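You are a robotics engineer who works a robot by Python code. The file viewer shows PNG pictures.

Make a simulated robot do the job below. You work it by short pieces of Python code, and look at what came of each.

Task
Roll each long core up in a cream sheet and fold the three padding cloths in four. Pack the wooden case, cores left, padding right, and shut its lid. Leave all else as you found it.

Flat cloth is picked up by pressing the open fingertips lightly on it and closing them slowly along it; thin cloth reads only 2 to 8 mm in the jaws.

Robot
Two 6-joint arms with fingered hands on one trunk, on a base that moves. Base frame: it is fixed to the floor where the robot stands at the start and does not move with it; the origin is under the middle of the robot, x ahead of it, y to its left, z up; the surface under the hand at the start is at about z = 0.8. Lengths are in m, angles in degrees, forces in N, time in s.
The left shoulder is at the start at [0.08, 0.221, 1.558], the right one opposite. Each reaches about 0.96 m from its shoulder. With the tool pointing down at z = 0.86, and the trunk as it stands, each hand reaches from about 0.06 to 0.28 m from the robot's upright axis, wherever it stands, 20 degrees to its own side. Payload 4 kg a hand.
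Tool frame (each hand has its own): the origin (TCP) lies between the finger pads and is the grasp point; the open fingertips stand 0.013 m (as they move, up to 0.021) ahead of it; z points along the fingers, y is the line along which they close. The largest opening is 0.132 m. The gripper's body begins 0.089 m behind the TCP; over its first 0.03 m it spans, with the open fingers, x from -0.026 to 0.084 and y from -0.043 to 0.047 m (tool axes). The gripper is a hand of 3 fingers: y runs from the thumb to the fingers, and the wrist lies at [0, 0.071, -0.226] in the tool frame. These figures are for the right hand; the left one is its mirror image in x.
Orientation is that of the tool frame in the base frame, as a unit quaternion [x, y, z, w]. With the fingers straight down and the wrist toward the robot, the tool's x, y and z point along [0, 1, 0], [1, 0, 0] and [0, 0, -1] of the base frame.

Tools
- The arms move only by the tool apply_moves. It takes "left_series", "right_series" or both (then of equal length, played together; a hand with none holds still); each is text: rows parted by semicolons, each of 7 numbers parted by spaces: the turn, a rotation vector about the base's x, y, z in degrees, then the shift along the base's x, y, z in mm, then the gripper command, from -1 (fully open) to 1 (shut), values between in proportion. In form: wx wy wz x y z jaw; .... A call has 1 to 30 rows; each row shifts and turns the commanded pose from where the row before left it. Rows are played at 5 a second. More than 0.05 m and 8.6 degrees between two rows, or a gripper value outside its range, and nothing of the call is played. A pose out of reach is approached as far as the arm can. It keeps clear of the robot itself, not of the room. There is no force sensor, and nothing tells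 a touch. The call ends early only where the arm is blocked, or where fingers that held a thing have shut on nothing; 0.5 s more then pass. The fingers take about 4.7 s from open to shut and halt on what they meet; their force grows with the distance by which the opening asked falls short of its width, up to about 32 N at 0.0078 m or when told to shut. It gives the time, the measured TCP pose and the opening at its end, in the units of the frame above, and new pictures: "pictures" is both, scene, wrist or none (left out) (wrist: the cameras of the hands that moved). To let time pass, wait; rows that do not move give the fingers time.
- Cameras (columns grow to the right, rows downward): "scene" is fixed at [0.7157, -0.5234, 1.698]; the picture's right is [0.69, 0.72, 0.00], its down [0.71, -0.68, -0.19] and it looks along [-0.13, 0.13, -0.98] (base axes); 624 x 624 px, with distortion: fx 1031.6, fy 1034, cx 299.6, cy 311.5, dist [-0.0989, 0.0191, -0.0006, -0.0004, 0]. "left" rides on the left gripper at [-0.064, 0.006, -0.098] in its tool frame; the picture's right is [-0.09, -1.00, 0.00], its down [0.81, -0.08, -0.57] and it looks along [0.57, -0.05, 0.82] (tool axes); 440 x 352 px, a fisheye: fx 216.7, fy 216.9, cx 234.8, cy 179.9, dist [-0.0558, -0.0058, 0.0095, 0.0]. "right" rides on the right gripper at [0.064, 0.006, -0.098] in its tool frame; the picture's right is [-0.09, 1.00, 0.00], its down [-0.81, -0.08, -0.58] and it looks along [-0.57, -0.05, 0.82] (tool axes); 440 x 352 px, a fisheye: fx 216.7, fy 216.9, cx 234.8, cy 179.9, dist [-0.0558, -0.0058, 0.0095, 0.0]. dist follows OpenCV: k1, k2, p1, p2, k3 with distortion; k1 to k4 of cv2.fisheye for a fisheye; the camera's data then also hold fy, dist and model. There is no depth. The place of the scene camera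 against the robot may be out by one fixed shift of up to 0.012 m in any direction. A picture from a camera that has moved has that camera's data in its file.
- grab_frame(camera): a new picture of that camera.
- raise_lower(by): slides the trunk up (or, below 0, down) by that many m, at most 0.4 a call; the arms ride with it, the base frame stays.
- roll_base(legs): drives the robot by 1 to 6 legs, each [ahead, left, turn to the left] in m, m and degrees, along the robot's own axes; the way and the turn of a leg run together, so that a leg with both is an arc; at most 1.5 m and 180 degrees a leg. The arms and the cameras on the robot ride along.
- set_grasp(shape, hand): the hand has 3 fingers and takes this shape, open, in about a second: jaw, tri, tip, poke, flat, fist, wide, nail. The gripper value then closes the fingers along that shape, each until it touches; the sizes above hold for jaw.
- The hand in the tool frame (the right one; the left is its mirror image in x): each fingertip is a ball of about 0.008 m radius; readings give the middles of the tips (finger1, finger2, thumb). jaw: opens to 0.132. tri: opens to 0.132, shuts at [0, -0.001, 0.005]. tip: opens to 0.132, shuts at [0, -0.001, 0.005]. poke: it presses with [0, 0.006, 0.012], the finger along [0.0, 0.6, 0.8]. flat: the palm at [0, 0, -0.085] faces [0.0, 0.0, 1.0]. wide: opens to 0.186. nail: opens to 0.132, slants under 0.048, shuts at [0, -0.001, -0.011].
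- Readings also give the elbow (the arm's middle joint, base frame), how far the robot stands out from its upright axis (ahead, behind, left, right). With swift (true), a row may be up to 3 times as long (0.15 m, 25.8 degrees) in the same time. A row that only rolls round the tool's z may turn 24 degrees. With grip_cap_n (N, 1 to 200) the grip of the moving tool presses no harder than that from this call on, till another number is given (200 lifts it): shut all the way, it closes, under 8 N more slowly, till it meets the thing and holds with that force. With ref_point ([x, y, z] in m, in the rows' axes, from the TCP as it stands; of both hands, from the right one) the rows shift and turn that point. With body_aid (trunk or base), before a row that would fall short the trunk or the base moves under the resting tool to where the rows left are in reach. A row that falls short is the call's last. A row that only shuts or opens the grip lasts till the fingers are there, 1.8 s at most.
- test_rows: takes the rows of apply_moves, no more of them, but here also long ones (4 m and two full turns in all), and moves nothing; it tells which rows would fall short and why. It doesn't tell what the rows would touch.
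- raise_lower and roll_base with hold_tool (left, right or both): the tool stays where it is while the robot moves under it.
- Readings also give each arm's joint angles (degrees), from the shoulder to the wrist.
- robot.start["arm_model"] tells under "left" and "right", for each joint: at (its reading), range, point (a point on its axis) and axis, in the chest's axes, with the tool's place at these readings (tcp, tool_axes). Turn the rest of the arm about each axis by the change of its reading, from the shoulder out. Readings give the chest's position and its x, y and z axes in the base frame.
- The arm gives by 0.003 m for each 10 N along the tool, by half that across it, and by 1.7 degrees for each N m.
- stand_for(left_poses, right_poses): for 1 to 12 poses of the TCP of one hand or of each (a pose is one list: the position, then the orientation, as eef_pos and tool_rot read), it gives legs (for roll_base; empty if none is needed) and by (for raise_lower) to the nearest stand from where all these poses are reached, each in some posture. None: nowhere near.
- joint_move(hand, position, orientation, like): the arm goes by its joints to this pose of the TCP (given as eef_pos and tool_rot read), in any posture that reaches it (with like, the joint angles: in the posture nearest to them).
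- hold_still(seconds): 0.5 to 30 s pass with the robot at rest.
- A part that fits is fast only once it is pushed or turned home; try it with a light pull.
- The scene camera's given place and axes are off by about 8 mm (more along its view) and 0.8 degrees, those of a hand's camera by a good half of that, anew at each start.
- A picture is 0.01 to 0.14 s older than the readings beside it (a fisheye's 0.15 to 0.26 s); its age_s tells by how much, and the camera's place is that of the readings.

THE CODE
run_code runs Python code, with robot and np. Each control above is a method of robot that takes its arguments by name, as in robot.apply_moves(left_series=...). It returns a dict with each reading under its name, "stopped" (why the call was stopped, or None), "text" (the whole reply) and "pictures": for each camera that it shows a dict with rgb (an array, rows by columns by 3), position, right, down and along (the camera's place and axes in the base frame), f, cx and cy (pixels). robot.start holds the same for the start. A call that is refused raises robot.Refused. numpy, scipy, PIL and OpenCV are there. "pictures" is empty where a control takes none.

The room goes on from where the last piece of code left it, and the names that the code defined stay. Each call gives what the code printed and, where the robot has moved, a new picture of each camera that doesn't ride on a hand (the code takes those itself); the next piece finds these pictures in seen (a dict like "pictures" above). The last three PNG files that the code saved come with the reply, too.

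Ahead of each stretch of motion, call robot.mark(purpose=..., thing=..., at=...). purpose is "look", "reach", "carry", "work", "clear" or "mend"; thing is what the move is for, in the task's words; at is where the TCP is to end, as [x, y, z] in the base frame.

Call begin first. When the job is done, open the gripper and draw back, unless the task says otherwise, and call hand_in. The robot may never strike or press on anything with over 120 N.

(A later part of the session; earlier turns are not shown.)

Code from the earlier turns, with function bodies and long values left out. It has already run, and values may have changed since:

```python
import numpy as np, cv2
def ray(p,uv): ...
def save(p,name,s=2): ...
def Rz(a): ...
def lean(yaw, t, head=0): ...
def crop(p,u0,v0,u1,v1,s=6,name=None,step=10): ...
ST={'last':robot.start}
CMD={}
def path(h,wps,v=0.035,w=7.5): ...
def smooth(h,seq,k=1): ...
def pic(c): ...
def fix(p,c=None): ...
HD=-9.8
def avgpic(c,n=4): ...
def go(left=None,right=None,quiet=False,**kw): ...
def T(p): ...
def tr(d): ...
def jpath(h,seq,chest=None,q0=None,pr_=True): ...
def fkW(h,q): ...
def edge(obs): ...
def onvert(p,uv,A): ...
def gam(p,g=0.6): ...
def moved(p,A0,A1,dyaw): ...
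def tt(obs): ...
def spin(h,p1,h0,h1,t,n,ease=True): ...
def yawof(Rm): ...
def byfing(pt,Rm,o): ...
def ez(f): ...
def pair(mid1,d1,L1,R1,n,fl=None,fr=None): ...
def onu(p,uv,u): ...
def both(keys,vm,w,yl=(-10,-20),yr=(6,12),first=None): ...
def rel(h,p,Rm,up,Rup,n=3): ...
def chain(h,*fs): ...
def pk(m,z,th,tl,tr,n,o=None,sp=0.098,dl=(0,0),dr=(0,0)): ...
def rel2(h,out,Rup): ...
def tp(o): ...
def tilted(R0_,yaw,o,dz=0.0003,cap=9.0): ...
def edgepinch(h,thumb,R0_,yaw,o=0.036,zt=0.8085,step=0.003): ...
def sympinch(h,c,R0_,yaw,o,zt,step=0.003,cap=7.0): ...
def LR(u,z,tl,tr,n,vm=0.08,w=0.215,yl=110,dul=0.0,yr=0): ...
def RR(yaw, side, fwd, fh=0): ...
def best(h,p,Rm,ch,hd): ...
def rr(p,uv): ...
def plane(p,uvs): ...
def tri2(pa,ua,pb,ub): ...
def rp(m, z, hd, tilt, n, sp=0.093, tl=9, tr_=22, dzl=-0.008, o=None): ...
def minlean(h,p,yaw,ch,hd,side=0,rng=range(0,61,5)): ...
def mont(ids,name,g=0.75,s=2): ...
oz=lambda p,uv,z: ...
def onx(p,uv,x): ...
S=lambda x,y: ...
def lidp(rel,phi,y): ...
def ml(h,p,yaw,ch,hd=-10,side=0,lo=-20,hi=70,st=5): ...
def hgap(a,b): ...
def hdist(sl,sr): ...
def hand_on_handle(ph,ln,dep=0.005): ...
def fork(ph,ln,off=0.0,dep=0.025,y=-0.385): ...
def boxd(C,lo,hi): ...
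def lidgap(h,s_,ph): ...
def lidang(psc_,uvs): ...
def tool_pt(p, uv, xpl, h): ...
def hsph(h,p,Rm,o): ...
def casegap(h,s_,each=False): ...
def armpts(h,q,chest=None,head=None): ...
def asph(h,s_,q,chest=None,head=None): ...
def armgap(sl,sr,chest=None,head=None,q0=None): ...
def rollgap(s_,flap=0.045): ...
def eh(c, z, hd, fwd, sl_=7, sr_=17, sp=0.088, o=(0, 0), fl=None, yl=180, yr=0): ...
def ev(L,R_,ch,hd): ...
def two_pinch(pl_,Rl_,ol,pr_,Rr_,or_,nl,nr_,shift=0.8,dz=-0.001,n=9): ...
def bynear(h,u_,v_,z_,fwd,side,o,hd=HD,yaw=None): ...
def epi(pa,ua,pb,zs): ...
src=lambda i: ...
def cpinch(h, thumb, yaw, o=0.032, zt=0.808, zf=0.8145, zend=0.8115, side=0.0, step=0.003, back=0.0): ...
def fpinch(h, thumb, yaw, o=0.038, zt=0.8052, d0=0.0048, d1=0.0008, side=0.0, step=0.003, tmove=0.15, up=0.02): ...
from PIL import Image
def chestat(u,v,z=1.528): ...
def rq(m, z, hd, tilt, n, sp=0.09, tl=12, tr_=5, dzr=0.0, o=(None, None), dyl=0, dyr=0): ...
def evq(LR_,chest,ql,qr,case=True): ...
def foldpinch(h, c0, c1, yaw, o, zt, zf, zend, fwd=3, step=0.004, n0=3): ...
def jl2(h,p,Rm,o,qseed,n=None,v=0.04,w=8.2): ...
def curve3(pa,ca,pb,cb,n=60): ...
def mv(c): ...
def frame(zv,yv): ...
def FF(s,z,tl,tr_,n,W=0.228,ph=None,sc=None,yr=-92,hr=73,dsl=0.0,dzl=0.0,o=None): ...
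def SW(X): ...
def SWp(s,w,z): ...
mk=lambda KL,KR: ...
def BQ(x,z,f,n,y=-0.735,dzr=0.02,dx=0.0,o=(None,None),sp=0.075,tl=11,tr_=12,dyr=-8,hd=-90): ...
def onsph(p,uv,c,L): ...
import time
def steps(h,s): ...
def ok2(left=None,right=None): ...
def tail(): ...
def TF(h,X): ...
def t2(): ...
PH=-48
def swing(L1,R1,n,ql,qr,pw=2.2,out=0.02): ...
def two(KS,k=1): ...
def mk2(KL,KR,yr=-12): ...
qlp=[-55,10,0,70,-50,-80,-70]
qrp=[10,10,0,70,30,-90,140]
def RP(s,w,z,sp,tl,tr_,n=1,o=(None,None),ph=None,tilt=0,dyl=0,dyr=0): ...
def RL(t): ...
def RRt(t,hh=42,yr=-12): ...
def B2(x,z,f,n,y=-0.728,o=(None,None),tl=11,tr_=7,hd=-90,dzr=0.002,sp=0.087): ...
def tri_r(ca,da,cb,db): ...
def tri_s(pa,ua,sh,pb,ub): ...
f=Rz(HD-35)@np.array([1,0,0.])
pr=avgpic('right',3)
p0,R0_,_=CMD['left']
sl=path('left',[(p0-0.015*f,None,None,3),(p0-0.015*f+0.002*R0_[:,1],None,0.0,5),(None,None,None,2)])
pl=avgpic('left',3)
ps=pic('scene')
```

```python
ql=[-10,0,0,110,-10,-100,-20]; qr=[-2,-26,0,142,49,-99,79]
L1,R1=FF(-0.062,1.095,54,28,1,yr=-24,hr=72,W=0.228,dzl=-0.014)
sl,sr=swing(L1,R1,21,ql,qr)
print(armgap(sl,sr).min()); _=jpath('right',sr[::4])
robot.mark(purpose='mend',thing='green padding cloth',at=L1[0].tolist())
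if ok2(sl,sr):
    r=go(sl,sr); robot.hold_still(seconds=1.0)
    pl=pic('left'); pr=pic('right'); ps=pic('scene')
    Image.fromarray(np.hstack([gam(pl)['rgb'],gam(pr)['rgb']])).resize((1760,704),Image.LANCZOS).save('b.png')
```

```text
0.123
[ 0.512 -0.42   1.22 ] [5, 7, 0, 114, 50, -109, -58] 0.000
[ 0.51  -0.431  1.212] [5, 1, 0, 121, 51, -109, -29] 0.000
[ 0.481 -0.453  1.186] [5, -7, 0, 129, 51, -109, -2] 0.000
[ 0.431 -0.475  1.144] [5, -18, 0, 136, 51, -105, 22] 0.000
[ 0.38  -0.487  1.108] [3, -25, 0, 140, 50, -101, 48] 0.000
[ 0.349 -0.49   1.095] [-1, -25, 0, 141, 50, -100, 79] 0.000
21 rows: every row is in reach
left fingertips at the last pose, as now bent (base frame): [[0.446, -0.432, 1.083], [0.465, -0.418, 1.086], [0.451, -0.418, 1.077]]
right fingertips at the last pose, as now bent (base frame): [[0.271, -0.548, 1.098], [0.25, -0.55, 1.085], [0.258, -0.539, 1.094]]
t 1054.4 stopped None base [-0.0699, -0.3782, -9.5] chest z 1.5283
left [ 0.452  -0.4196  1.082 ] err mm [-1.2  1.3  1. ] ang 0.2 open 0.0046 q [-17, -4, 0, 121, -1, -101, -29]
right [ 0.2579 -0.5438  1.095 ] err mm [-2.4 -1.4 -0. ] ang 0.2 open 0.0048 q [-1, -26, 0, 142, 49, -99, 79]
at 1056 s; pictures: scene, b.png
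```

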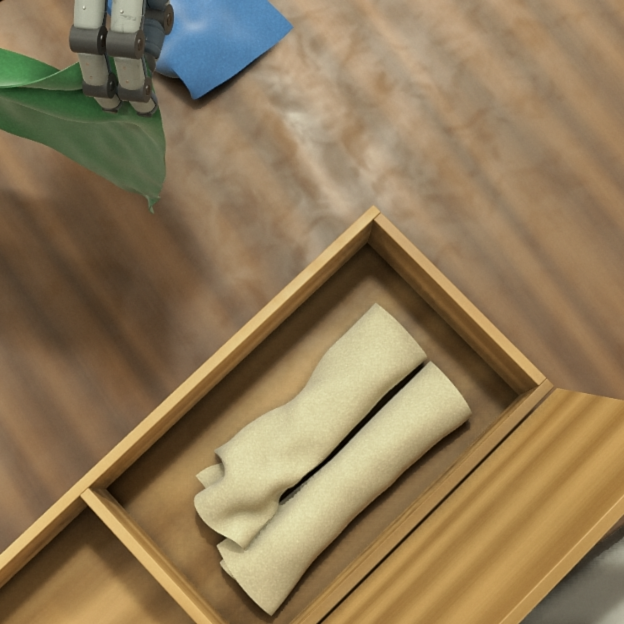

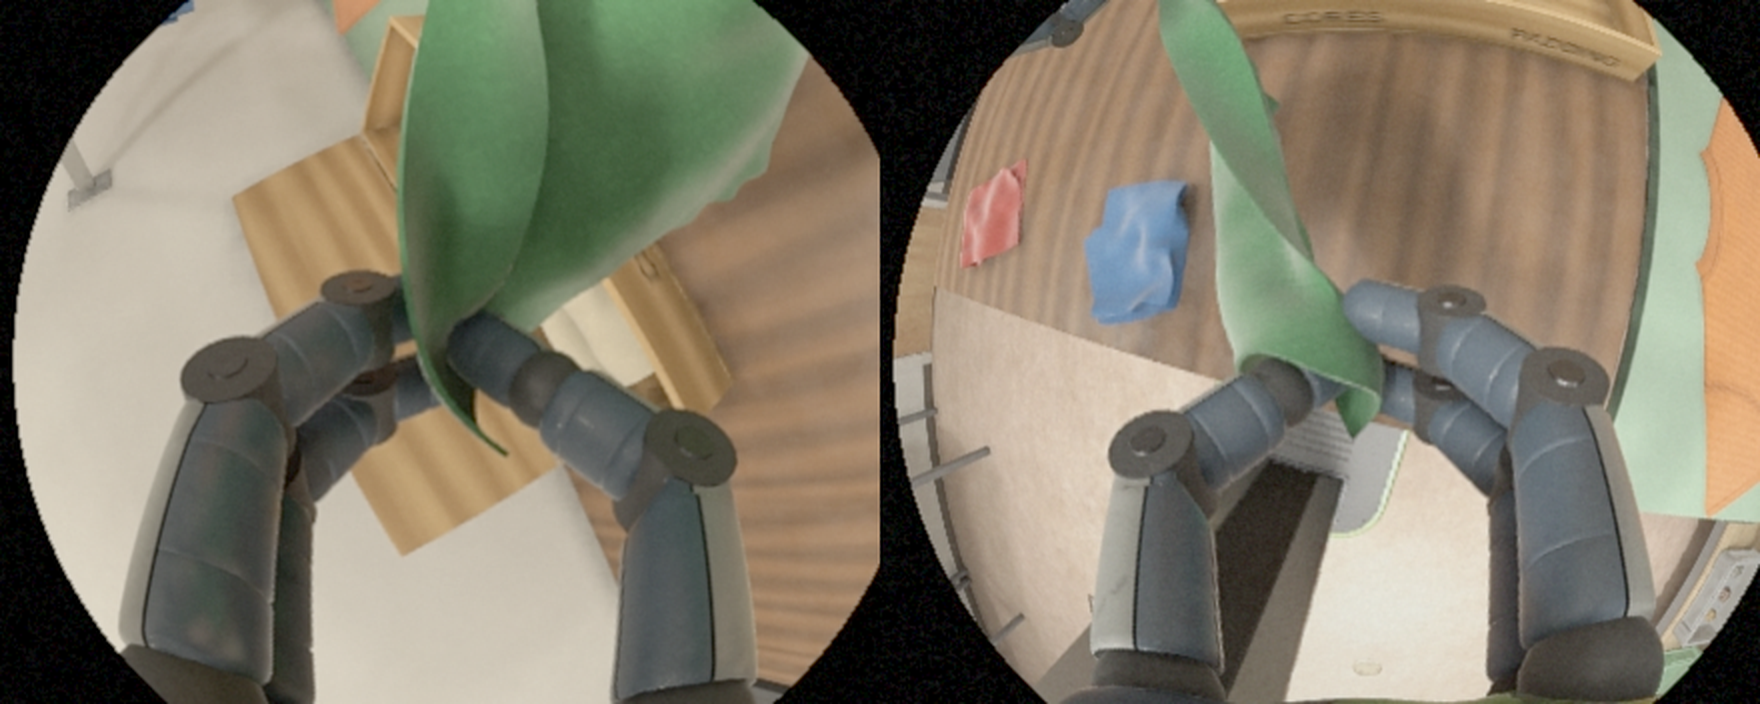

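```python
qr=[0,-20,0,135,10,-105,-30]; ql=ST['last']['left_joint angles']
for s,z,tl,tr_,yr,hr in [(-0.062,1.085,54,48,90,80),(-0.062,1.085,54,48,105,70),(-0.062,1.085,54,45,120,60),(-0.025,1.046,42,45,105,70),(0.035,0.99,32,38,105,70),(0.092,0.94,26,35,105,70),(0.088,0.892,28,30,105,70),(0,0.83,28,20,105,70),(-0.018,0.824,24,15,105,70),(-0.018,0.824,24,15,135,70)]:
    print(s,z,yr,end=' '); evq(FF(s,z,tl,tr_,1,yr=yr,hr=hr),None,ql,qr)
```

```text
-0.062 1.085 90 [-17, -3, 0, 120, -1, -101, -28] 0.000 [-20, -30, 0, 143, -4, -104, -21] 0.000 gap [0.125] case 0.223 0.264
-0.062 1.085 105 [-17, -3, 0, 120, -1, -101, -28] 0.000 [-36, -30, 0, 142, -25, -103, -19] 0.000 gap [0.124] case 0.223 0.266
-0.062 1.085 120 [-17, -3, 0, 120, -1, -101, -28] 0.000 [-48, -27, 0, 139, -42, -111, -26] 0.000 gap [0.118] case 0.223 0.268
-0.025 1.046 105 [-22, 7, 0, 106, -6, -109, -26] 0.000 [-24, -29, 0, 136, -22, -97, -29] 0.000 gap [0.125] case 0.181 0.227
0.035 0.99 105 [-26, 20, 0, 81, -8, -107, -22] 0.000 [-10, -21, 0, 124, -20, -94, -42] 0.000 gap [0.121] case 0.118 0.171
0.092 0.94 105 [-28, 35, 0, 50, -9, -97, -18] 0.000 [-1, -15, 0, 111, -20, -88, -50] 0.000 gap [0.119] case 0.059 0.122
0.088 0.892 105 [-28, 35, 0, 40, -8, -86, -17] 0.000 [-3, -12, 0, 102, -22, -87, -47] 0.000 gap [0.115] case 0.026 0.074
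0 0.83 105 [-25, 21, 0, 53, -9, -84, -20] 0.000 [-19, -11, 0, 92, -22, -94, -33] 0.000 gap [0.092] case 0.011 0.013
-0.018 0.824 105 [-24, 21, 0, 52, -10, -87, -21] 0.000 [-22, -9, 0, 89, -22, -99, -32] 0.000 gap [0.074] case 0.006 0.008
-0.018 0.824 135 [-24, 21, 0, 52, -10, -87, -21] 0.000 [-27, -12, 0, 91, -35, -87, -51] 0.000 gap [0.083] case 0.006 0.009
at 1056 s; pictures: none, as the robot has not moved
```

```python
L1,R1=FF(-0.058,1.088,53,48,1,yr=110,hr=68,W=0.226,dzl=-0.014)
sr=path('right',[(R1[0],lean(HD+PH+40,52,HD+PH+72),None,9),(R1[0],R1[1],None,9)]); sl=path('left',[(L1[0],L1[1],None,9)])
_=jpath('right',sr[::4]); print(armgap(sl,sr).min())
if ok2(sl,sr):
    r=go(sl,sr); robot.hold_still(seconds=1.0)
    pl=pic('left'); pr=pic('right'); ps=pic('scene')
    Image.fromarray(np.hstack([gam(pl)['rgb'],gam(pr)['rgb']])).resize((1760,704),Image.LANCZOS).save('b.png')
```

```text
[ 0.349 -0.49   1.094] [-2, -25, 0, 141, 48, -101, 72] 0.000
[ 0.351 -0.491  1.091] [-5, -28, 0, 142, 37, -103, 43] 0.000
[ 0.352 -0.493  1.088] [-6, -32, 0, 142, 24, -100, 12] 0.000
[ 0.352 -0.493  1.088] [-20, -30, 0, 144, 0, -104, -2] 0.000
[ 0.352 -0.493  1.088] [-35, -30, 0, 143, -24, -104, -18] 0.000
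0.121
18 rows: every row is in reach
left fingertips at the last pose, as now bent (base frame): [[0.446, -0.436, 1.076], [0.466, -0.422, 1.079], [0.452, -0.422, 1.071]]
right fingertips at the last pose, as now bent (base frame): [[0.258, -0.533, 1.083], [0.272, -0.55, 1.094], [0.26, -0.549, 1.085]]
t 1060.4 stopped None base [-0.0699, -0.3782, -9.5] chest z 1.5283
left [ 0.453  -0.4233  1.0745] err mm [-1.5  1.5  0.5] ang 0.3 open 0.0046 q [-17, -4, 0, 119, -1, -101, -28]
right [ 0.2609 -0.5465  1.0879] err mm [-2.3 -1.2 -0.1] ang 0.2 open 0.0043 q [-40, -31, 0, 143, -30, -104, -20]
at 1062 s; pictures: scene, b.png
```

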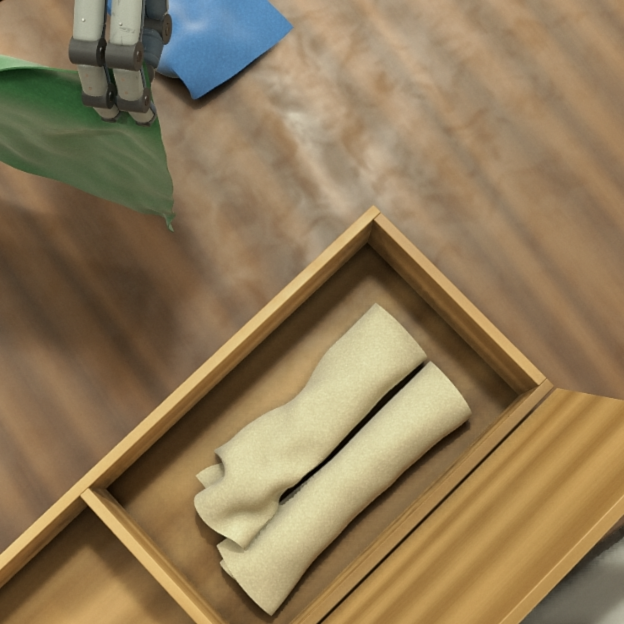

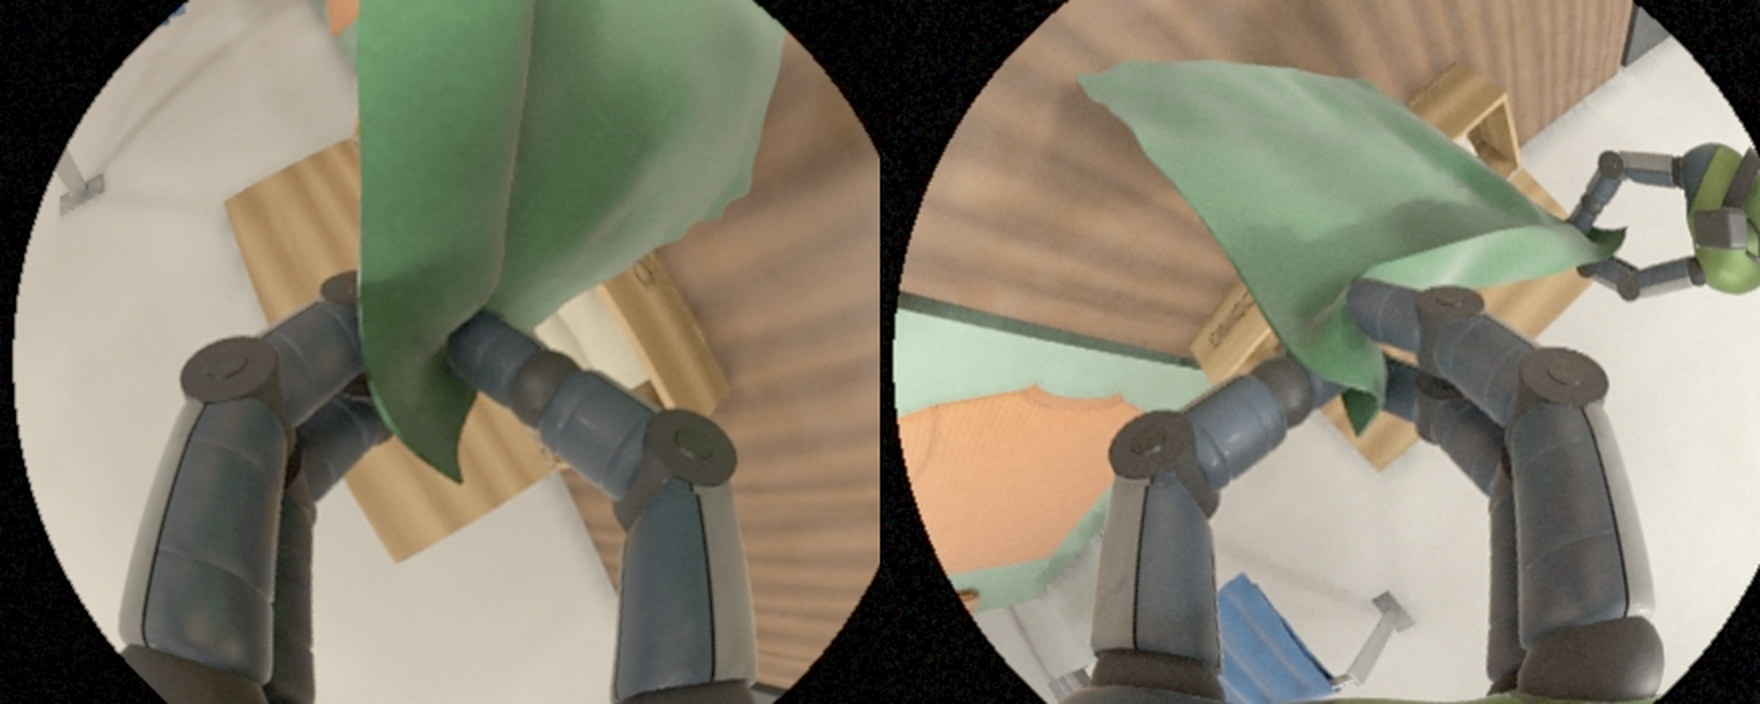

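```python
W=0.226; dz=-0.014
KS=[FF(-0.066,1.062,48,46,3,yr=112,hr=66,W=W,dzl=dz),FF(-0.028,1.041,44,44,3,yr=114,hr=62,W=W,dzl=dz),FF(0.03,0.986,38,38,4,yr=118,hr=56,W=W,dzl=dz),FF(0.085,0.94,34,34,4,yr=122,hr=50,W=W,dzl=dz)]
sl,sr=two(KS)
print(armgap(sl,sr).min(),min(casegap('left',s) for s in sl))
robot.mark(purpose='work',thing='first fold of the green padding cloth',at=sl[-1][0].tolist())
if ok2(sl,sr):
    r=go(sl,sr)
    pl=avgpic('left',2); pr=avgpic('right',2); ps=pic('scene')
    Image.fromarray(np.hstack([gam(pl)['rgb'],gam(pr)['rgb']])).resize((1760,704),Image.LANCZOS).save('b.png')
```

```text
0.105 0.05023830123521213
14 rows: every row is in reach
left fingertips at the last pose, as now bent (base frame): [[0.523, -0.557, 0.926], [0.542, -0.543, 0.928], [0.527, -0.542, 0.924]]
right fingertips at the last pose, as now bent (base frame): [[0.332, -0.657, 0.932], [0.35, -0.667, 0.944], [0.336, -0.671, 0.938]]
t 1065.0 stopped None base [-0.0699, -0.3782, -9.5] chest z 1.5282
left [ 0.5283 -0.5458  0.9261] err mm [-2.4  0.   0.1] ang 0.5 open 0.0046 q [-28, 26, 0, 62, -7, -92, -18]
right [ 0.3376 -0.6677  0.9395] err mm [-1.8 -1.4 -0.5] ang 0.4 open 0.0035 q [-15, -18, 0, 111, -41, -85, -46]
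at 1065 s; pictures: scene, b.png
```

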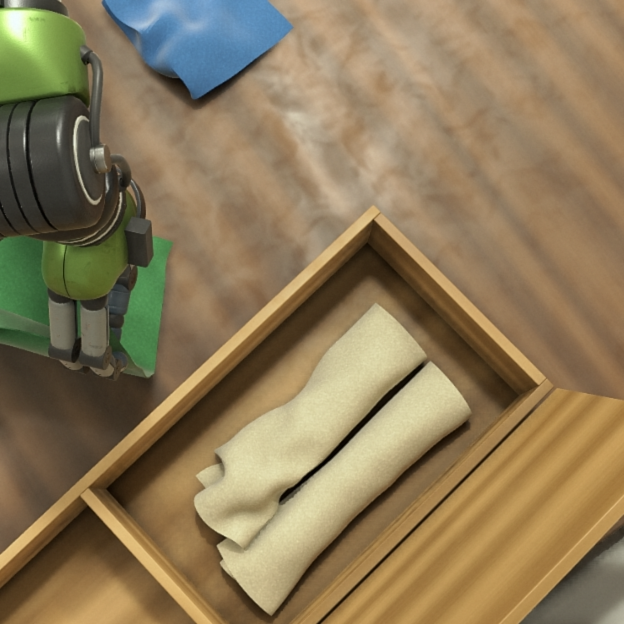

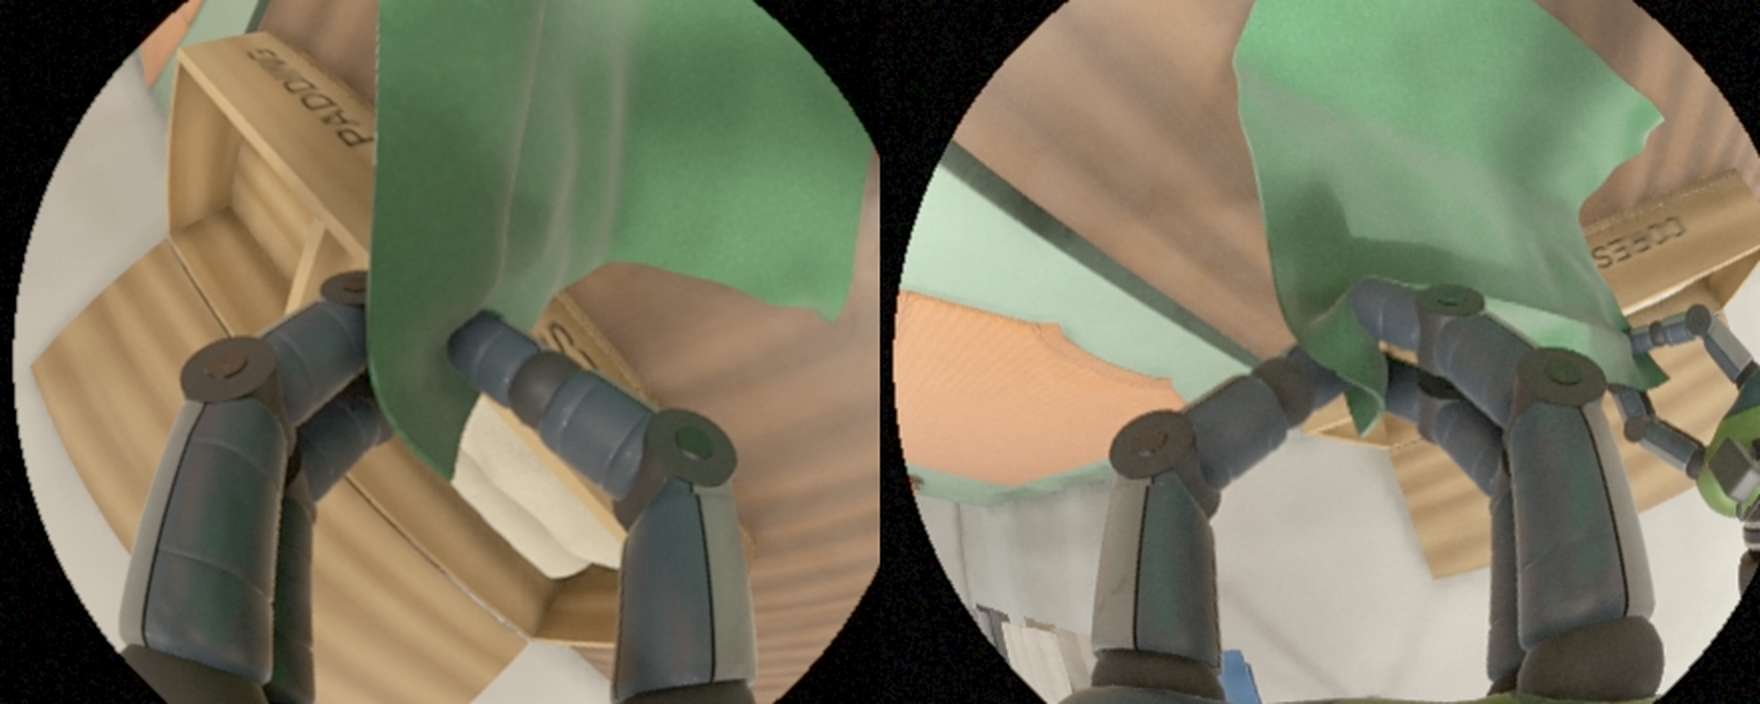

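```python
print('L corner',SW(oz(ps,(172,241),0.803)),SW(oz(pl,(416,161),0.803)),SW(oz(pr,(391,61),0.803)))
print('L edge',[SW(oz(ps,uv,0.803)) for uv in [(165,290),(159,335),(152,377)]])
print('R edge',[SW(oz(pr,uv,0.803)) for uv in [(187,1),(181,15),(177,30)]])
print('bottom edge',[SW(oz(pr,uv,0.803)) for uv in [(327,1),(350,22),(375,45)]],[SW(oz(pl,uv,0.803)) for uv in [(437,80),(428,120)]])
for h,p_,uv in (('left',pl,(226,241)),('right',pr,(242,219))):
    for xx in (0.010,0.016):
        c=np.asarray(fix(p_)['position']); d=ray(p_,uv)[0]; p0,R0_,_=CMD[h]; sg=1 if h=='left' else -1
        t=(sg*xx-(c-p0)@R0_[:,0])/(d@R0_[:,0]); print(h,TF(h,c+t*d),SW(c+t*d)-SW(p0))
X,e=tri2(pl,(226,241),pr,(393,191)); print(TF('left',X),e)
```

```text
L corner [-0.034  0.114  0.803] [-0.046  0.107  0.803] [-0.038  0.125  0.803]
L edge [array([0.011, 0.12 , 0.803]), array([0.051, 0.125, 0.803]), array([0.089, 0.129, 0.803])]
R edge [array([ 0.044, -0.149,  0.803]), array([ 0.059, -0.148,  0.803]), array([ 0.075, -0.145,  0.803])]
bottom edge [array([-0.024, -0.036,  0.803]), array([-0.025,  0.007,  0.803]), array([-0.031,  0.069,  0.803])] [array([-0.036,  0.024,  0.803]), array([-0.04 ,  0.064,  0.803])]
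left [[ 0.01   -0.0001 -0.0347]] [-0.02   0.007  0.03 ]
left [[ 0.016  -0.0004 -0.0298]] [-0.017  0.013  0.026]
right [[-0.01   -0.     -0.0217]] [ 0.    -0.005  0.023]
right [[-0.016  -0.0003 -0.0158]] [ 0.006 -0.001  0.022]
[[ 0.0021  0.0031 -0.0396]] 0.006389944474639964
at 1065 s; pictures: none, as the robot has not moved
```

```python
c=SWp(0.021,-0.0146,0); PH=-42; C_=c.copy(); SC=tuple(T(c)[:2]); a_=Rz(HD+PH)@np.array([1,0,0.]); w_=Rz(HD+PH+90)@np.array([1,0,0.])
def mk3(KL,KR):
    return (smooth('left',path('left',[(SWp(*p),lean(HD+PH,t,HD+PH+10),None,n) for p,t,n in KL]),1),smooth('right',path('right',[(SWp(*p),lean(HD+PH+yr,t,HD+PH+hh),None,n) for p,t,yr,hh,n in KR]),1))
KL=[((0.092,0.117,0.905),34,3),((0.088,0.117,0.882),34,2),((0.062,0.117,0.862),34,2),((0.034,0.117,0.843),34,2),((0.014,0.117,0.830),34,2)]
KR=[((0.096,-0.110,0.918),32,120,44,3),((0.088,-0.110,0.893),28,126,40,2),((0.054,-0.111,0.868),25,132,36,2),((0.019,-0.112,0.845),22,138,32,2),((-0.003,-0.112,0.830),20,144,28,2)]
sl,sr=mk3(KL,KR); print([round(casegap('left',s),3) for s in sl],[round(casegap('right',s),3) for s in sr],armgap(sl,sr).min()); _=jpath('right',sr[2::4])
if ok2(sl,sr) and min(casegap('left',s) for s in sl)>0.006:
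    r=go(sl,sr); time.sleep(0.3)
    pl=avgpic('left',3); pr=avgpic('right',3); ps=avgpic('scene',3)
    Image.fromarray(np.hstack([gam(pl)['rgb'],gam(pr)['rgb']])).resize((1760,704),Image.LANCZOS).save('b.png'); crop(gam(ps),0,170,240,410,s=4,name='c.png',step=20)
```

```text
[np.float64(0.043), np.float64(0.037), np.float64(0.03), np.float64(0.025), np.float64(0.025), np.float64(0.031), np.float64(0.039), np.float64(0.035), np.float64(0.026), np.float64(0.019), np.float64(0.012)] [np.float64(0.114), np.float64(0.107), np.float64(0.098), np.float64(0.087), np.float64(0.074), np.float64(0.062), np.float64(0.049), np.float64(0.038), np.float64(0.027), np.float64(0.019), np.float64(0.011)] 0.08
[ 0.473 -0.628  0.917] [-8, -13, 0, 103, -41, -78, -54] 0.000
[ 0.444 -0.604  0.868] [-16, -13, 0, 95, -49, -78, -55] 0.000
[ 0.401 -0.567  0.83 ] [-28, -14, 0, 89, -52, -80, -56] 0.000
11 rows: every row is in reach
left fingertips at the last pose, as now bent (base frame): [[0.482, -0.51, 0.83], [0.5, -0.494, 0.832], [0.485, -0.494, 0.828]]
right fingertips at the last pose, as now bent (base frame): [[0.286, -0.622, 0.821], [0.308, -0.621, 0.83], [0.296, -0.631, 0.83]]
t 1068.0 stopped None base [-0.0699, -0.3782, -9.5] chest z 1.5283
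left [ 0.4862 -0.498   0.8299] err mm [-3.   0.3 -0.1] ang 0.3 open 0.0047 q [-28, 18, 0, 56, -7, -80, -11]
right [ 0.2973 -0.628   0.8302] err mm [-1.4 -1.4  0.2] ang 0.2 open 0.0025 q [-28, -15, 0, 90, -52, -81, -55]
at 1068 s; pictures: scene, b.png, c.png
```

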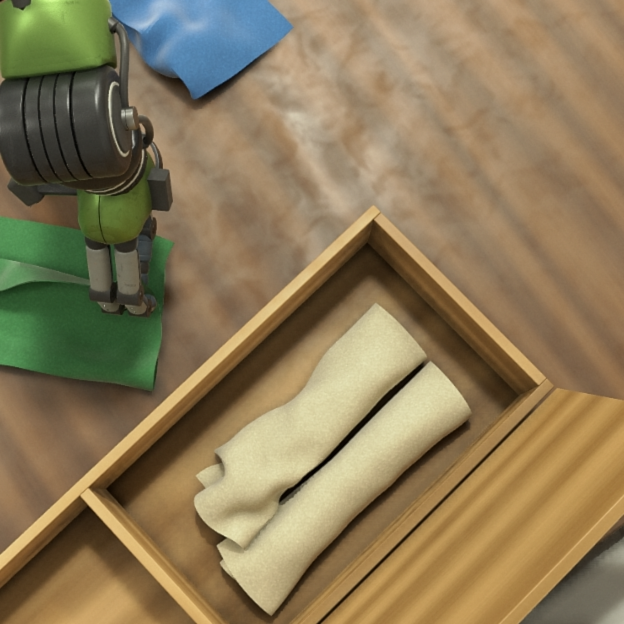

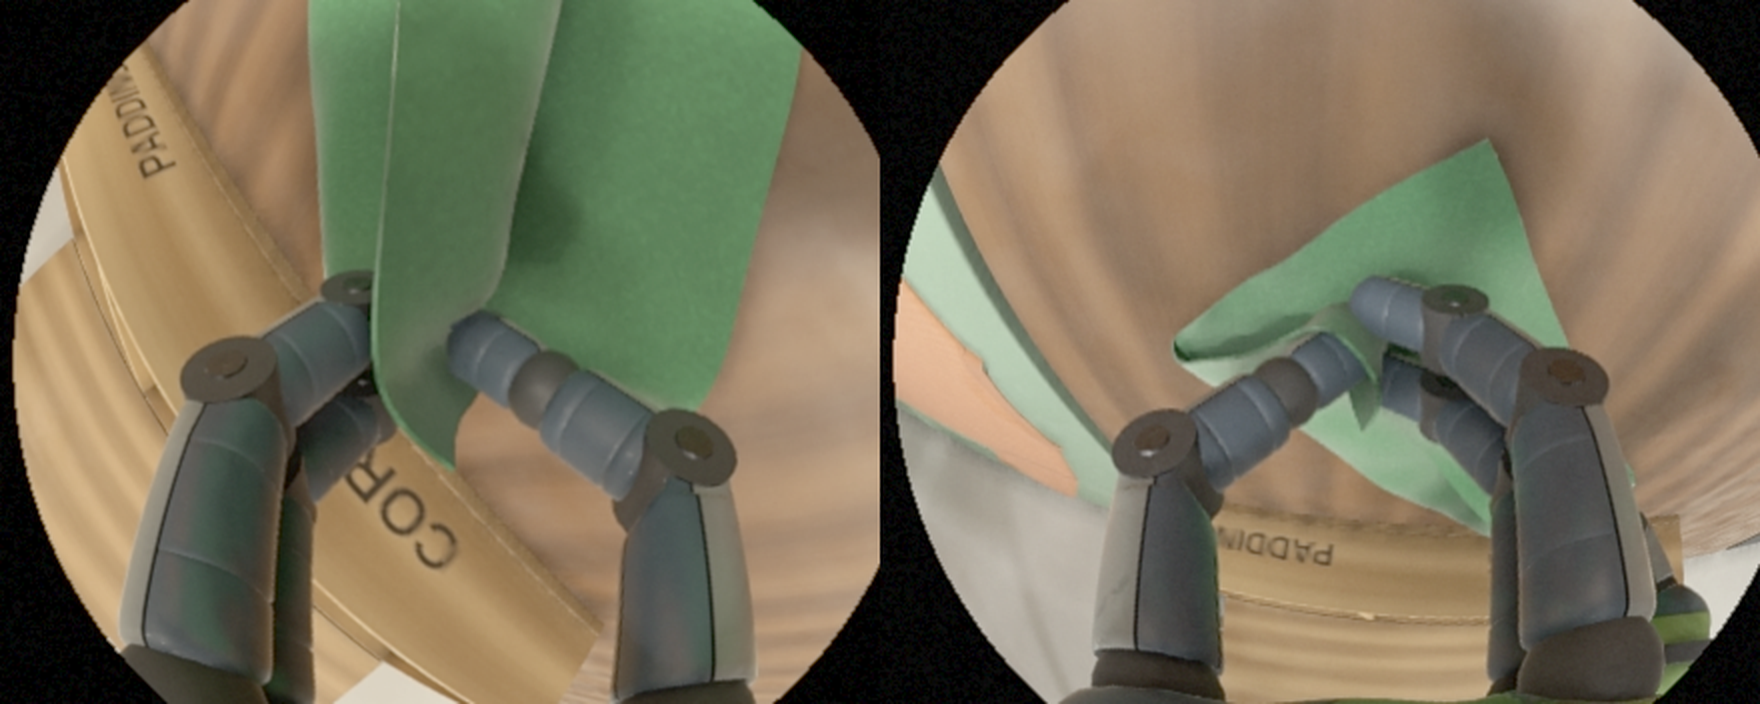

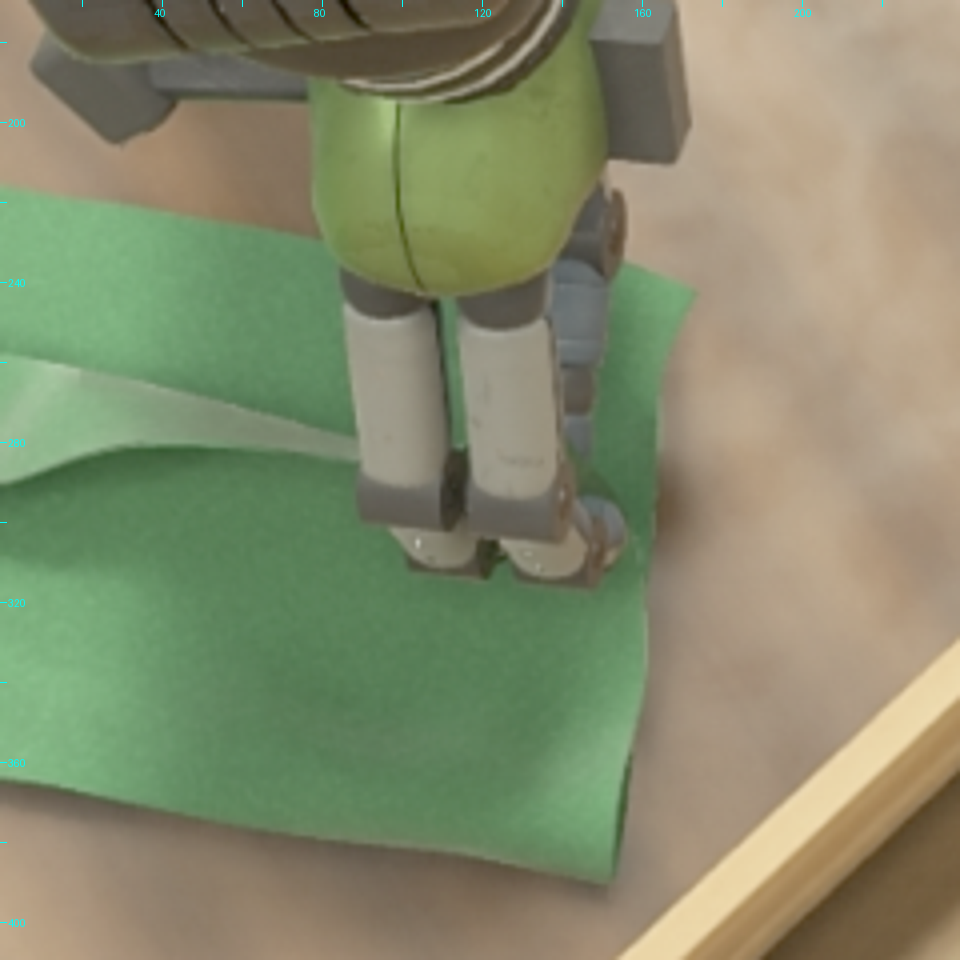

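```python
print('L corner',SW(oz(ps,(173,242),0.803)),'crease L',SW(oz(ps,(151,390),0.807)),'crease mid',SW(oz(ps,(2,364),0.807)),'bottom mid',SW(oz(ps,(2,216),0.803)))
print('R corner',SW(oz(pr,(304,69),0.803)),'crease R',SW(oz(pr,(146,174),0.807)),SW(oz(pr,(304,267),0.807)))
```

```text
L corner [-0.04   0.135  0.803] crease L [0.094 0.138 0.807] crease mid [0.09  0.004 0.807] bottom mid [-0.043 -0.024  0.803]
R corner [-0.06  -0.132  0.803] crease R [ 0.082 -0.136  0.807] [0.101 0.184 0.807]
at 1068 s; pictures: none, as the robot has not moved
```

```python
def RR3(t,yr=148,hh=26): return lean(HD+PH+yr,t,HD+PH+hh)
sl=path('left',[(SWp(0.008,0.116,0.824),RL(28),0.0,3),(None,None,0.010,1),(SWp(-0.008,0.116,0.825),RL(18),0.026,4),(SWp(-0.055,0.117,0.825),RL(12),0.028,5),(SWp(-0.078,0.115,0.848),None,None,2),(SWp(-0.072,0.10,0.885),lean(HD+PH-16,12,HD+PH),0.035,2)])
sr=path('right',[(SWp(-0.022,-0.111,0.824),RR3(17),0.0,3),(None,None,0.008,1),(SWp(-0.036,-0.113,0.826),RR3(10,152),0.026,4),(SWp(-0.078,-0.114,0.826),RR3(6,152),0.028,5),(SWp(-0.095,-0.115,0.85),None,None,2),(SWp(-0.08,-0.12,0.89),RR3(10,138,40),0.035,2)])
print([round(casegap('left',s),3) for s in sl],[round(casegap('right',s),3) for s in sr],armgap(sl,sr).min())
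robot.mark(purpose='clear',thing='green padding cloth',at=sr[-1][0].tolist())
if ok2(sl,sr):
    r=go(sl,sr); time.sleep(0.3)
    pl=avgpic('left',3); pr=avgpic('right',3); ps=avgpic('scene',3)
    Image.fromarray(np.hstack([gam(pl)['rgb'],gam(pr)['rgb']])).resize((1760,704),Image.LANCZOS).save('b.png')
```

```text
[np.float64(0.01), np.float64(0.008), np.float64(0.007), np.float64(0.004), np.float64(0.004), np.float64(0.004), np.float64(0.004), np.float64(0.005), np.float64(0.005), np.float64(0.005), np.float64(0.006), np.float64(0.006), np.float64(0.006), np.float64(0.018), np.float64(0.029), np.float64(0.048), np.float64(0.066)] [np.float64(0.01), np.float64(0.008), np.float64(0.006), np.float64(0.005), np.float64(0.006), np.float64(0.007), np.float64(0.007), np.float64(0.008), np.float64(0.009), np.float64(0.009), np.float64(0.009), np.float64(0.009), np.float64(0.01), np.float64(0.022), np.float64(0.034), np.float64(0.053), np.float64(0.073)] 0.048
17 rows: every row is in reach
left fingertips at the last pose, as now bent (base frame): [[0.412, -0.451, 0.883], [0.434, -0.441, 0.884], [0.419, -0.437, 0.884]]
right fingertips at the last pose, as now bent (base frame): [[0.232, -0.563, 0.882], [0.255, -0.566, 0.888], [0.243, -0.575, 0.889]]
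t 1073.4 stopped None base [-0.0699, -0.3782, -9.5] chest z 1.5283
left [ 0.4206 -0.4398  0.885 ] err mm [-2.1  1.5  0. ] ang 0.3 open 0.0334 q [-29, 14, 0, 73, -17, -110, -31]
right [ 0.2427 -0.571   0.8895] err mm [-2.1  0.  -0.5] ang 0.3 open 0.0336 q [-36, -18, 0, 106, -40, -101, -59]
at 1073 s; pictures: scene, b.png
```

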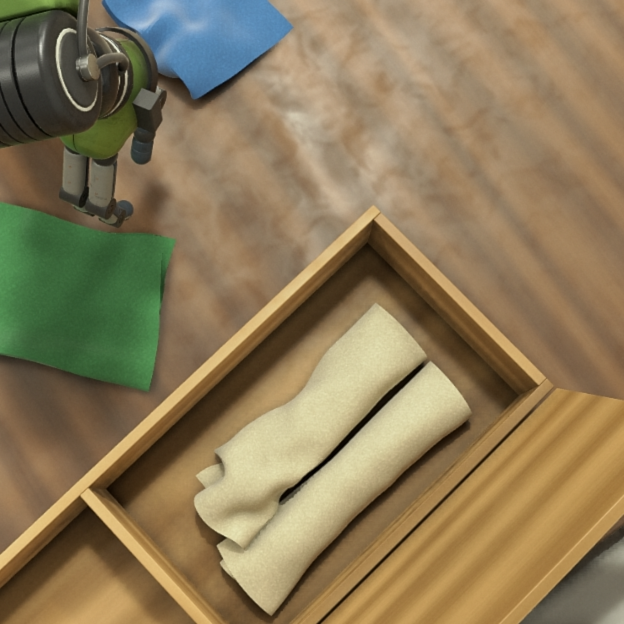

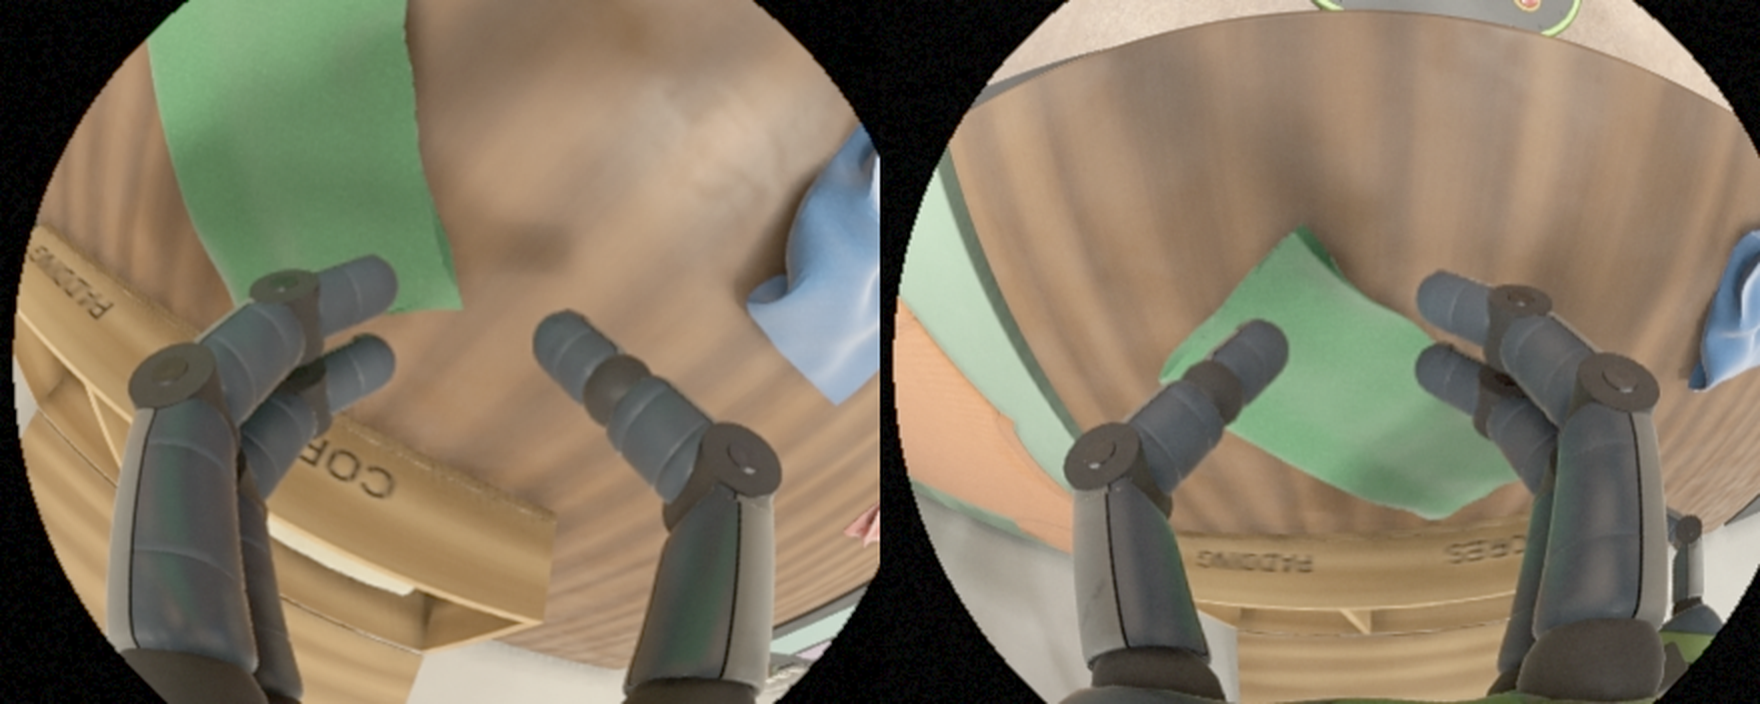

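```python
print('L',SW(oz(ps,(175,240),0.805)),'crease',SW(oz(ps,(150,390),0.807)),'open mid',SW(oz(ps,(2,203),0.805)),'closed mid',SW(oz(ps,(2,355),0.807)))
print('R',SW(oz(pr,(212,113),0.804)),'crease',SW(oz(pr,(141,189),0.807)))
for sp,tl,tr_ in [(0.085,10,5),(0.088,11,6),(0.09,12,6)]:
    print(sp,tl,tr_,end=' '); evq(RP(0.012,0.0,0.8122,sp,tl,tr_,o=(0.04,0.04),ph=-41),None,qlp,qrp)
Lp,Rp_=RP(0.012,0.0,0.875,0.10,12,7,o=(0.04,0.04),ph=-41)
sl=chain('left',lambda:path('left',[(None,None,None,6),(SWp(-0.07,0.08,0.895),lean(HD+PH-50,12,HD+PH),0.04,8),(SWp(-0.055,0.03,0.895),lean(HD+PH-80,13,HD+PH),0.04,8),(Lp[0],Lp[1],0.04,7)]))
sr=chain('right',lambda:path('right',[(SWp(0.02,-0.13,0.91),RR3(8,70,60),0.04,9),(SWp(0.08,-0.10,0.91),RR3(6,-10,120),0.04,10),(Rp_[0],Rp_[1],0.04,10)]))
sl=smooth('left',sl,1); sr=smooth('right',sr,1); g=armgap(sl,sr); print(g)
robot.mark(purpose='reach',thing='green padding cloth',at=Rp_[0].tolist())
if ok2(sl,sr) and g.min()>0.012:
    r=go(sl,sr); time.sleep(0.2)
    pl=avgpic('left',3); pr=avgpic('right',3)
    Image.fromarray(np.hstack([gam(pl)['rgb'],gam(pr)['rgb']])).resize((1760,704),Image.LANCZOS).save('b.png')
```

```text
L [-0.042  0.136  0.805] crease [0.094 0.137 0.807] open mid [-0.054 -0.025  0.805] closed mid [0.082 0.002 0.807]
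R [-0.062 -0.132  0.804] crease [ 0.075 -0.138  0.807]
0.085 10 5 [-47, 15, 0, 56, -43, -73, -66] 0.000 [-2, 9, 0, 66, 39, -54, 117] 0.000 gap [0.001] case -0.004 -0.003
0.088 11 6 [-47, 14, 0, 57, -43, -72, -66] 0.000 [-2, 9, 0, 65, 40, -55, 117] 0.000 gap [0.007] case -0.004 -0.003
0.09 12 6 [-48, 14, 0, 58, -44, -72, -65] 0.000 [-2, 10, 0, 64, 40, -55, 117] 0.000 gap [0.011] case -0.004 -0.003
[0.045 0.044 0.043 0.043 0.045 0.046 0.045 0.049 0.056 0.061 0.068 0.078
 0.085 0.085 0.089 0.096 0.103 0.105 0.105 0.088 0.073 0.064 0.06  0.062
 0.065 0.054 0.041 0.028 0.015]
29 rows: left hand would fall short: row 27 (row 27: the arm would meet the other arm; short by 0.006 m and 1.0 degrees; the last pose is in reach with the trunk moved by -0.15 m; with body_aid the robot looks for a place from which the rows are in reach)
right hand would fall short: row 6, 7, 8, 9, 10, 11, 12, 13, 14, 15, 16, 17, 18, 19, 20, 21, 22, 23, 24, 25, 26, 27, 28, 29 (row 6: joint 5 at its end (1 is at the shoulder); short by 0.006 m and 4.0 degrees; another posture of the arm reaches the last pose; with body_aid the robot looks for a place from which the rows are in reach)
left fingertips at the last pose, as now bent (base frame): [[0.336, -0.536, 0.866], [0.351, -0.554, 0.871], [0.383, -0.513, 0.871]]
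right fingertips at the last pose, as now bent (base frame): [[0.412, -0.633, 0.868], [0.398, -0.614, 0.87], [0.446, -0.591, 0.87]]
at 1073 s; pictures: scene
```

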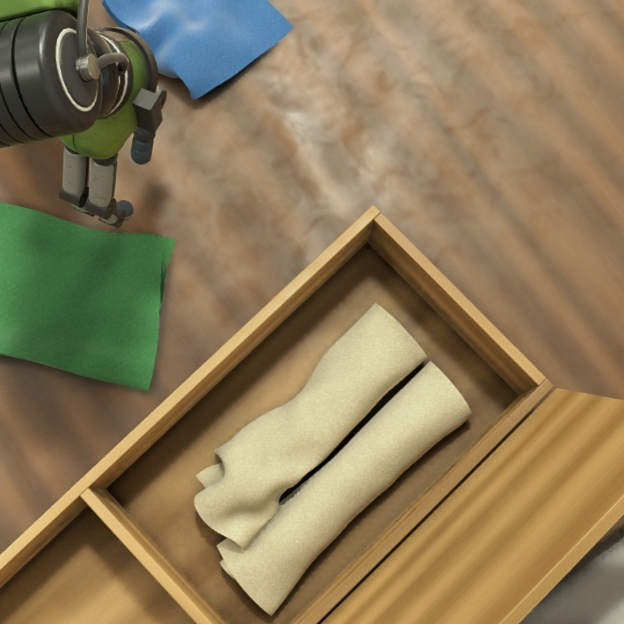

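```python
c=SWp(0.015,0.001,0); PH=-46; C_=c.copy(); SC=tuple(T(c)[:2]); a_=Rz(HD+PH)@np.array([1,0,0.]); w_=Rz(HD+PH+90)@np.array([1,0,0.])
for sp,tl,tr_ in [(0.085,10,5),(0.086,11,6)]:
    print(sp,tl,tr_,end=' '); evq(RP(-0.002,0.0,0.8122,sp,tl,tr_,o=(0.04,0.04)),None,qlp,qrp)
Lp,Rp_=RP(0.0,0.0,0.875,0.10,12,7,o=(0.04,0.04))
sr=smooth('right',chain('right',lambda:path('right',[(SWp(-0.06,-0.13,0.905),None,0.04,2)]),lambda:jl2('right',Rp_[0],Rp_[1],0.04,[-3,6,0,80,35,-60,130],w=8)),1); n=len(sr)
sl=smooth('left',path('left',[(SWp(-0.095,0.10,0.895),None,None,8),(SWp(-0.085,0.07,0.895),lean(HD+PH-50,12,HD+PH),0.04,8),(SWp(-0.07,0.03,0.895),lean(HD+PH-80,13,HD+PH),0.04,n-22),(Lp[0],Lp[1],0.04,6)]),1)
g=armgap(sl,sr); print(n,g,min(casegap('right',s) for s in sr))
if ok2(sl,sr) and g.min()>0.012:
    r=go(sl,sr); time.sleep(0.2)
    pl=avgpic('left',3); pr=avgpic('right',3)
    Image.fromarray(np.hstack([gam(pl)['rgb'],gam(pr)['rgb']])).resize((1760,704),Image.LANCZOS).save('b.png')
```

```text
0.085 10 5 [-46, 14, 0, 58, -43, -69, -71] 0.000 [-2, 7, 0, 67, 38, -52, 123] 0.000 gap [0.008] case -0.004 -0.003
0.086 11 6 [-46, 14, 0, 59, -44, -69, -70] 0.000 [-2, 8, 0, 66, 38, -52, 122] 0.000 gap [0.015] case -0.004 -0.003
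36 [ 0.053  0.053  0.056  0.056  0.055  0.056  0.055  0.053  0.044  0.035
  0.027  0.018  0.008 -0.002 -0.011 -0.017 -0.021 -0.024 -0.025 -0.025
 -0.024 -0.021 -0.017 -0.013 -0.007 -0.001  0.006  0.012  0.016  0.02
  0.021  0.023  0.025  0.025  0.024  0.024] 0.048414626141116024
36 rows: every row is in reach
left fingertips at the last pose, as now bent (base frame): [[0.342, -0.534, 0.866], [0.355, -0.553, 0.871], [0.39, -0.514, 0.871]]
right fingertips at the last pose, as now bent (base frame): [[0.409, -0.637, 0.868], [0.397, -0.616, 0.87], [0.447, -0.597, 0.87]]
at 1073 s; pictures: scene
```

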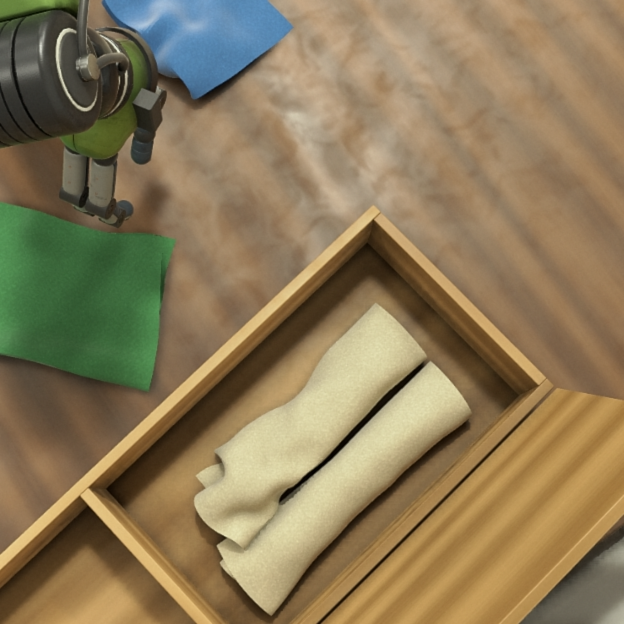

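```python
sl=smooth('left',path('left',[(SWp(-0.11,0.15,0.90),lean(HD+PH-50,12,HD+PH),0.04,12),(SWp(-0.12,0.13,0.90),lean(HD+PH-85,13,HD+PH),0.04,13),(SWp(-0.08,0.04,0.89),None,0.04,6),(Lp[0],Lp[1],0.04,5)]),1)
g=armgap(sl,sr); print(g)
if ok2(sl,sr) and g.min()>0.012:
    r=go(sl,sr); time.sleep(0.2)
    pl=avgpic('left',3); pr=avgpic('right',3)
    Image.fromarray(np.hstack([gam(pl)['rgb'],gam(pr)['rgb']])).resize((1760,704),Image.LANCZOS).save('b.png')
```

```text
[0.053 0.054 0.059 0.059 0.06  0.06  0.06  0.061 0.062 0.065 0.067 0.067
 0.064 0.061 0.058 0.057 0.057 0.058 0.06  0.062 0.066 0.071 0.077 0.083
 0.087 0.081 0.074 0.067 0.061 0.053 0.045 0.041 0.038 0.034 0.029 0.024]
36 rows: every row is in reach
left fingertips at the last pose, as now bent (base frame): [[0.342, -0.534, 0.866], [0.355, -0.553, 0.871], [0.391, -0.515, 0.871]]
right fingertips at the last pose, as now bent (base frame): [[0.409, -0.637, 0.868], [0.397, -0.616, 0.87], [0.447, -0.597, 0.87]]
t 1081.8 stopped None base [-0.0699, -0.3782, -9.5] chest z 1.5282
left [ 0.3689 -0.5284  0.8743] err mm [-1.7  1.1 -0.7] ang 0.4 open 0.0382 q [-47, 8, 0, 78, -42, -78, -79]
right [ 0.4246 -0.6126  0.8747] err mm [-2.2 -0.4 -0.3] ang 0.4 open 0.0388 q [-1, 5, 0, 82, 34, -63, 130]
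at 1082 s; pictures: scene, b.png
```

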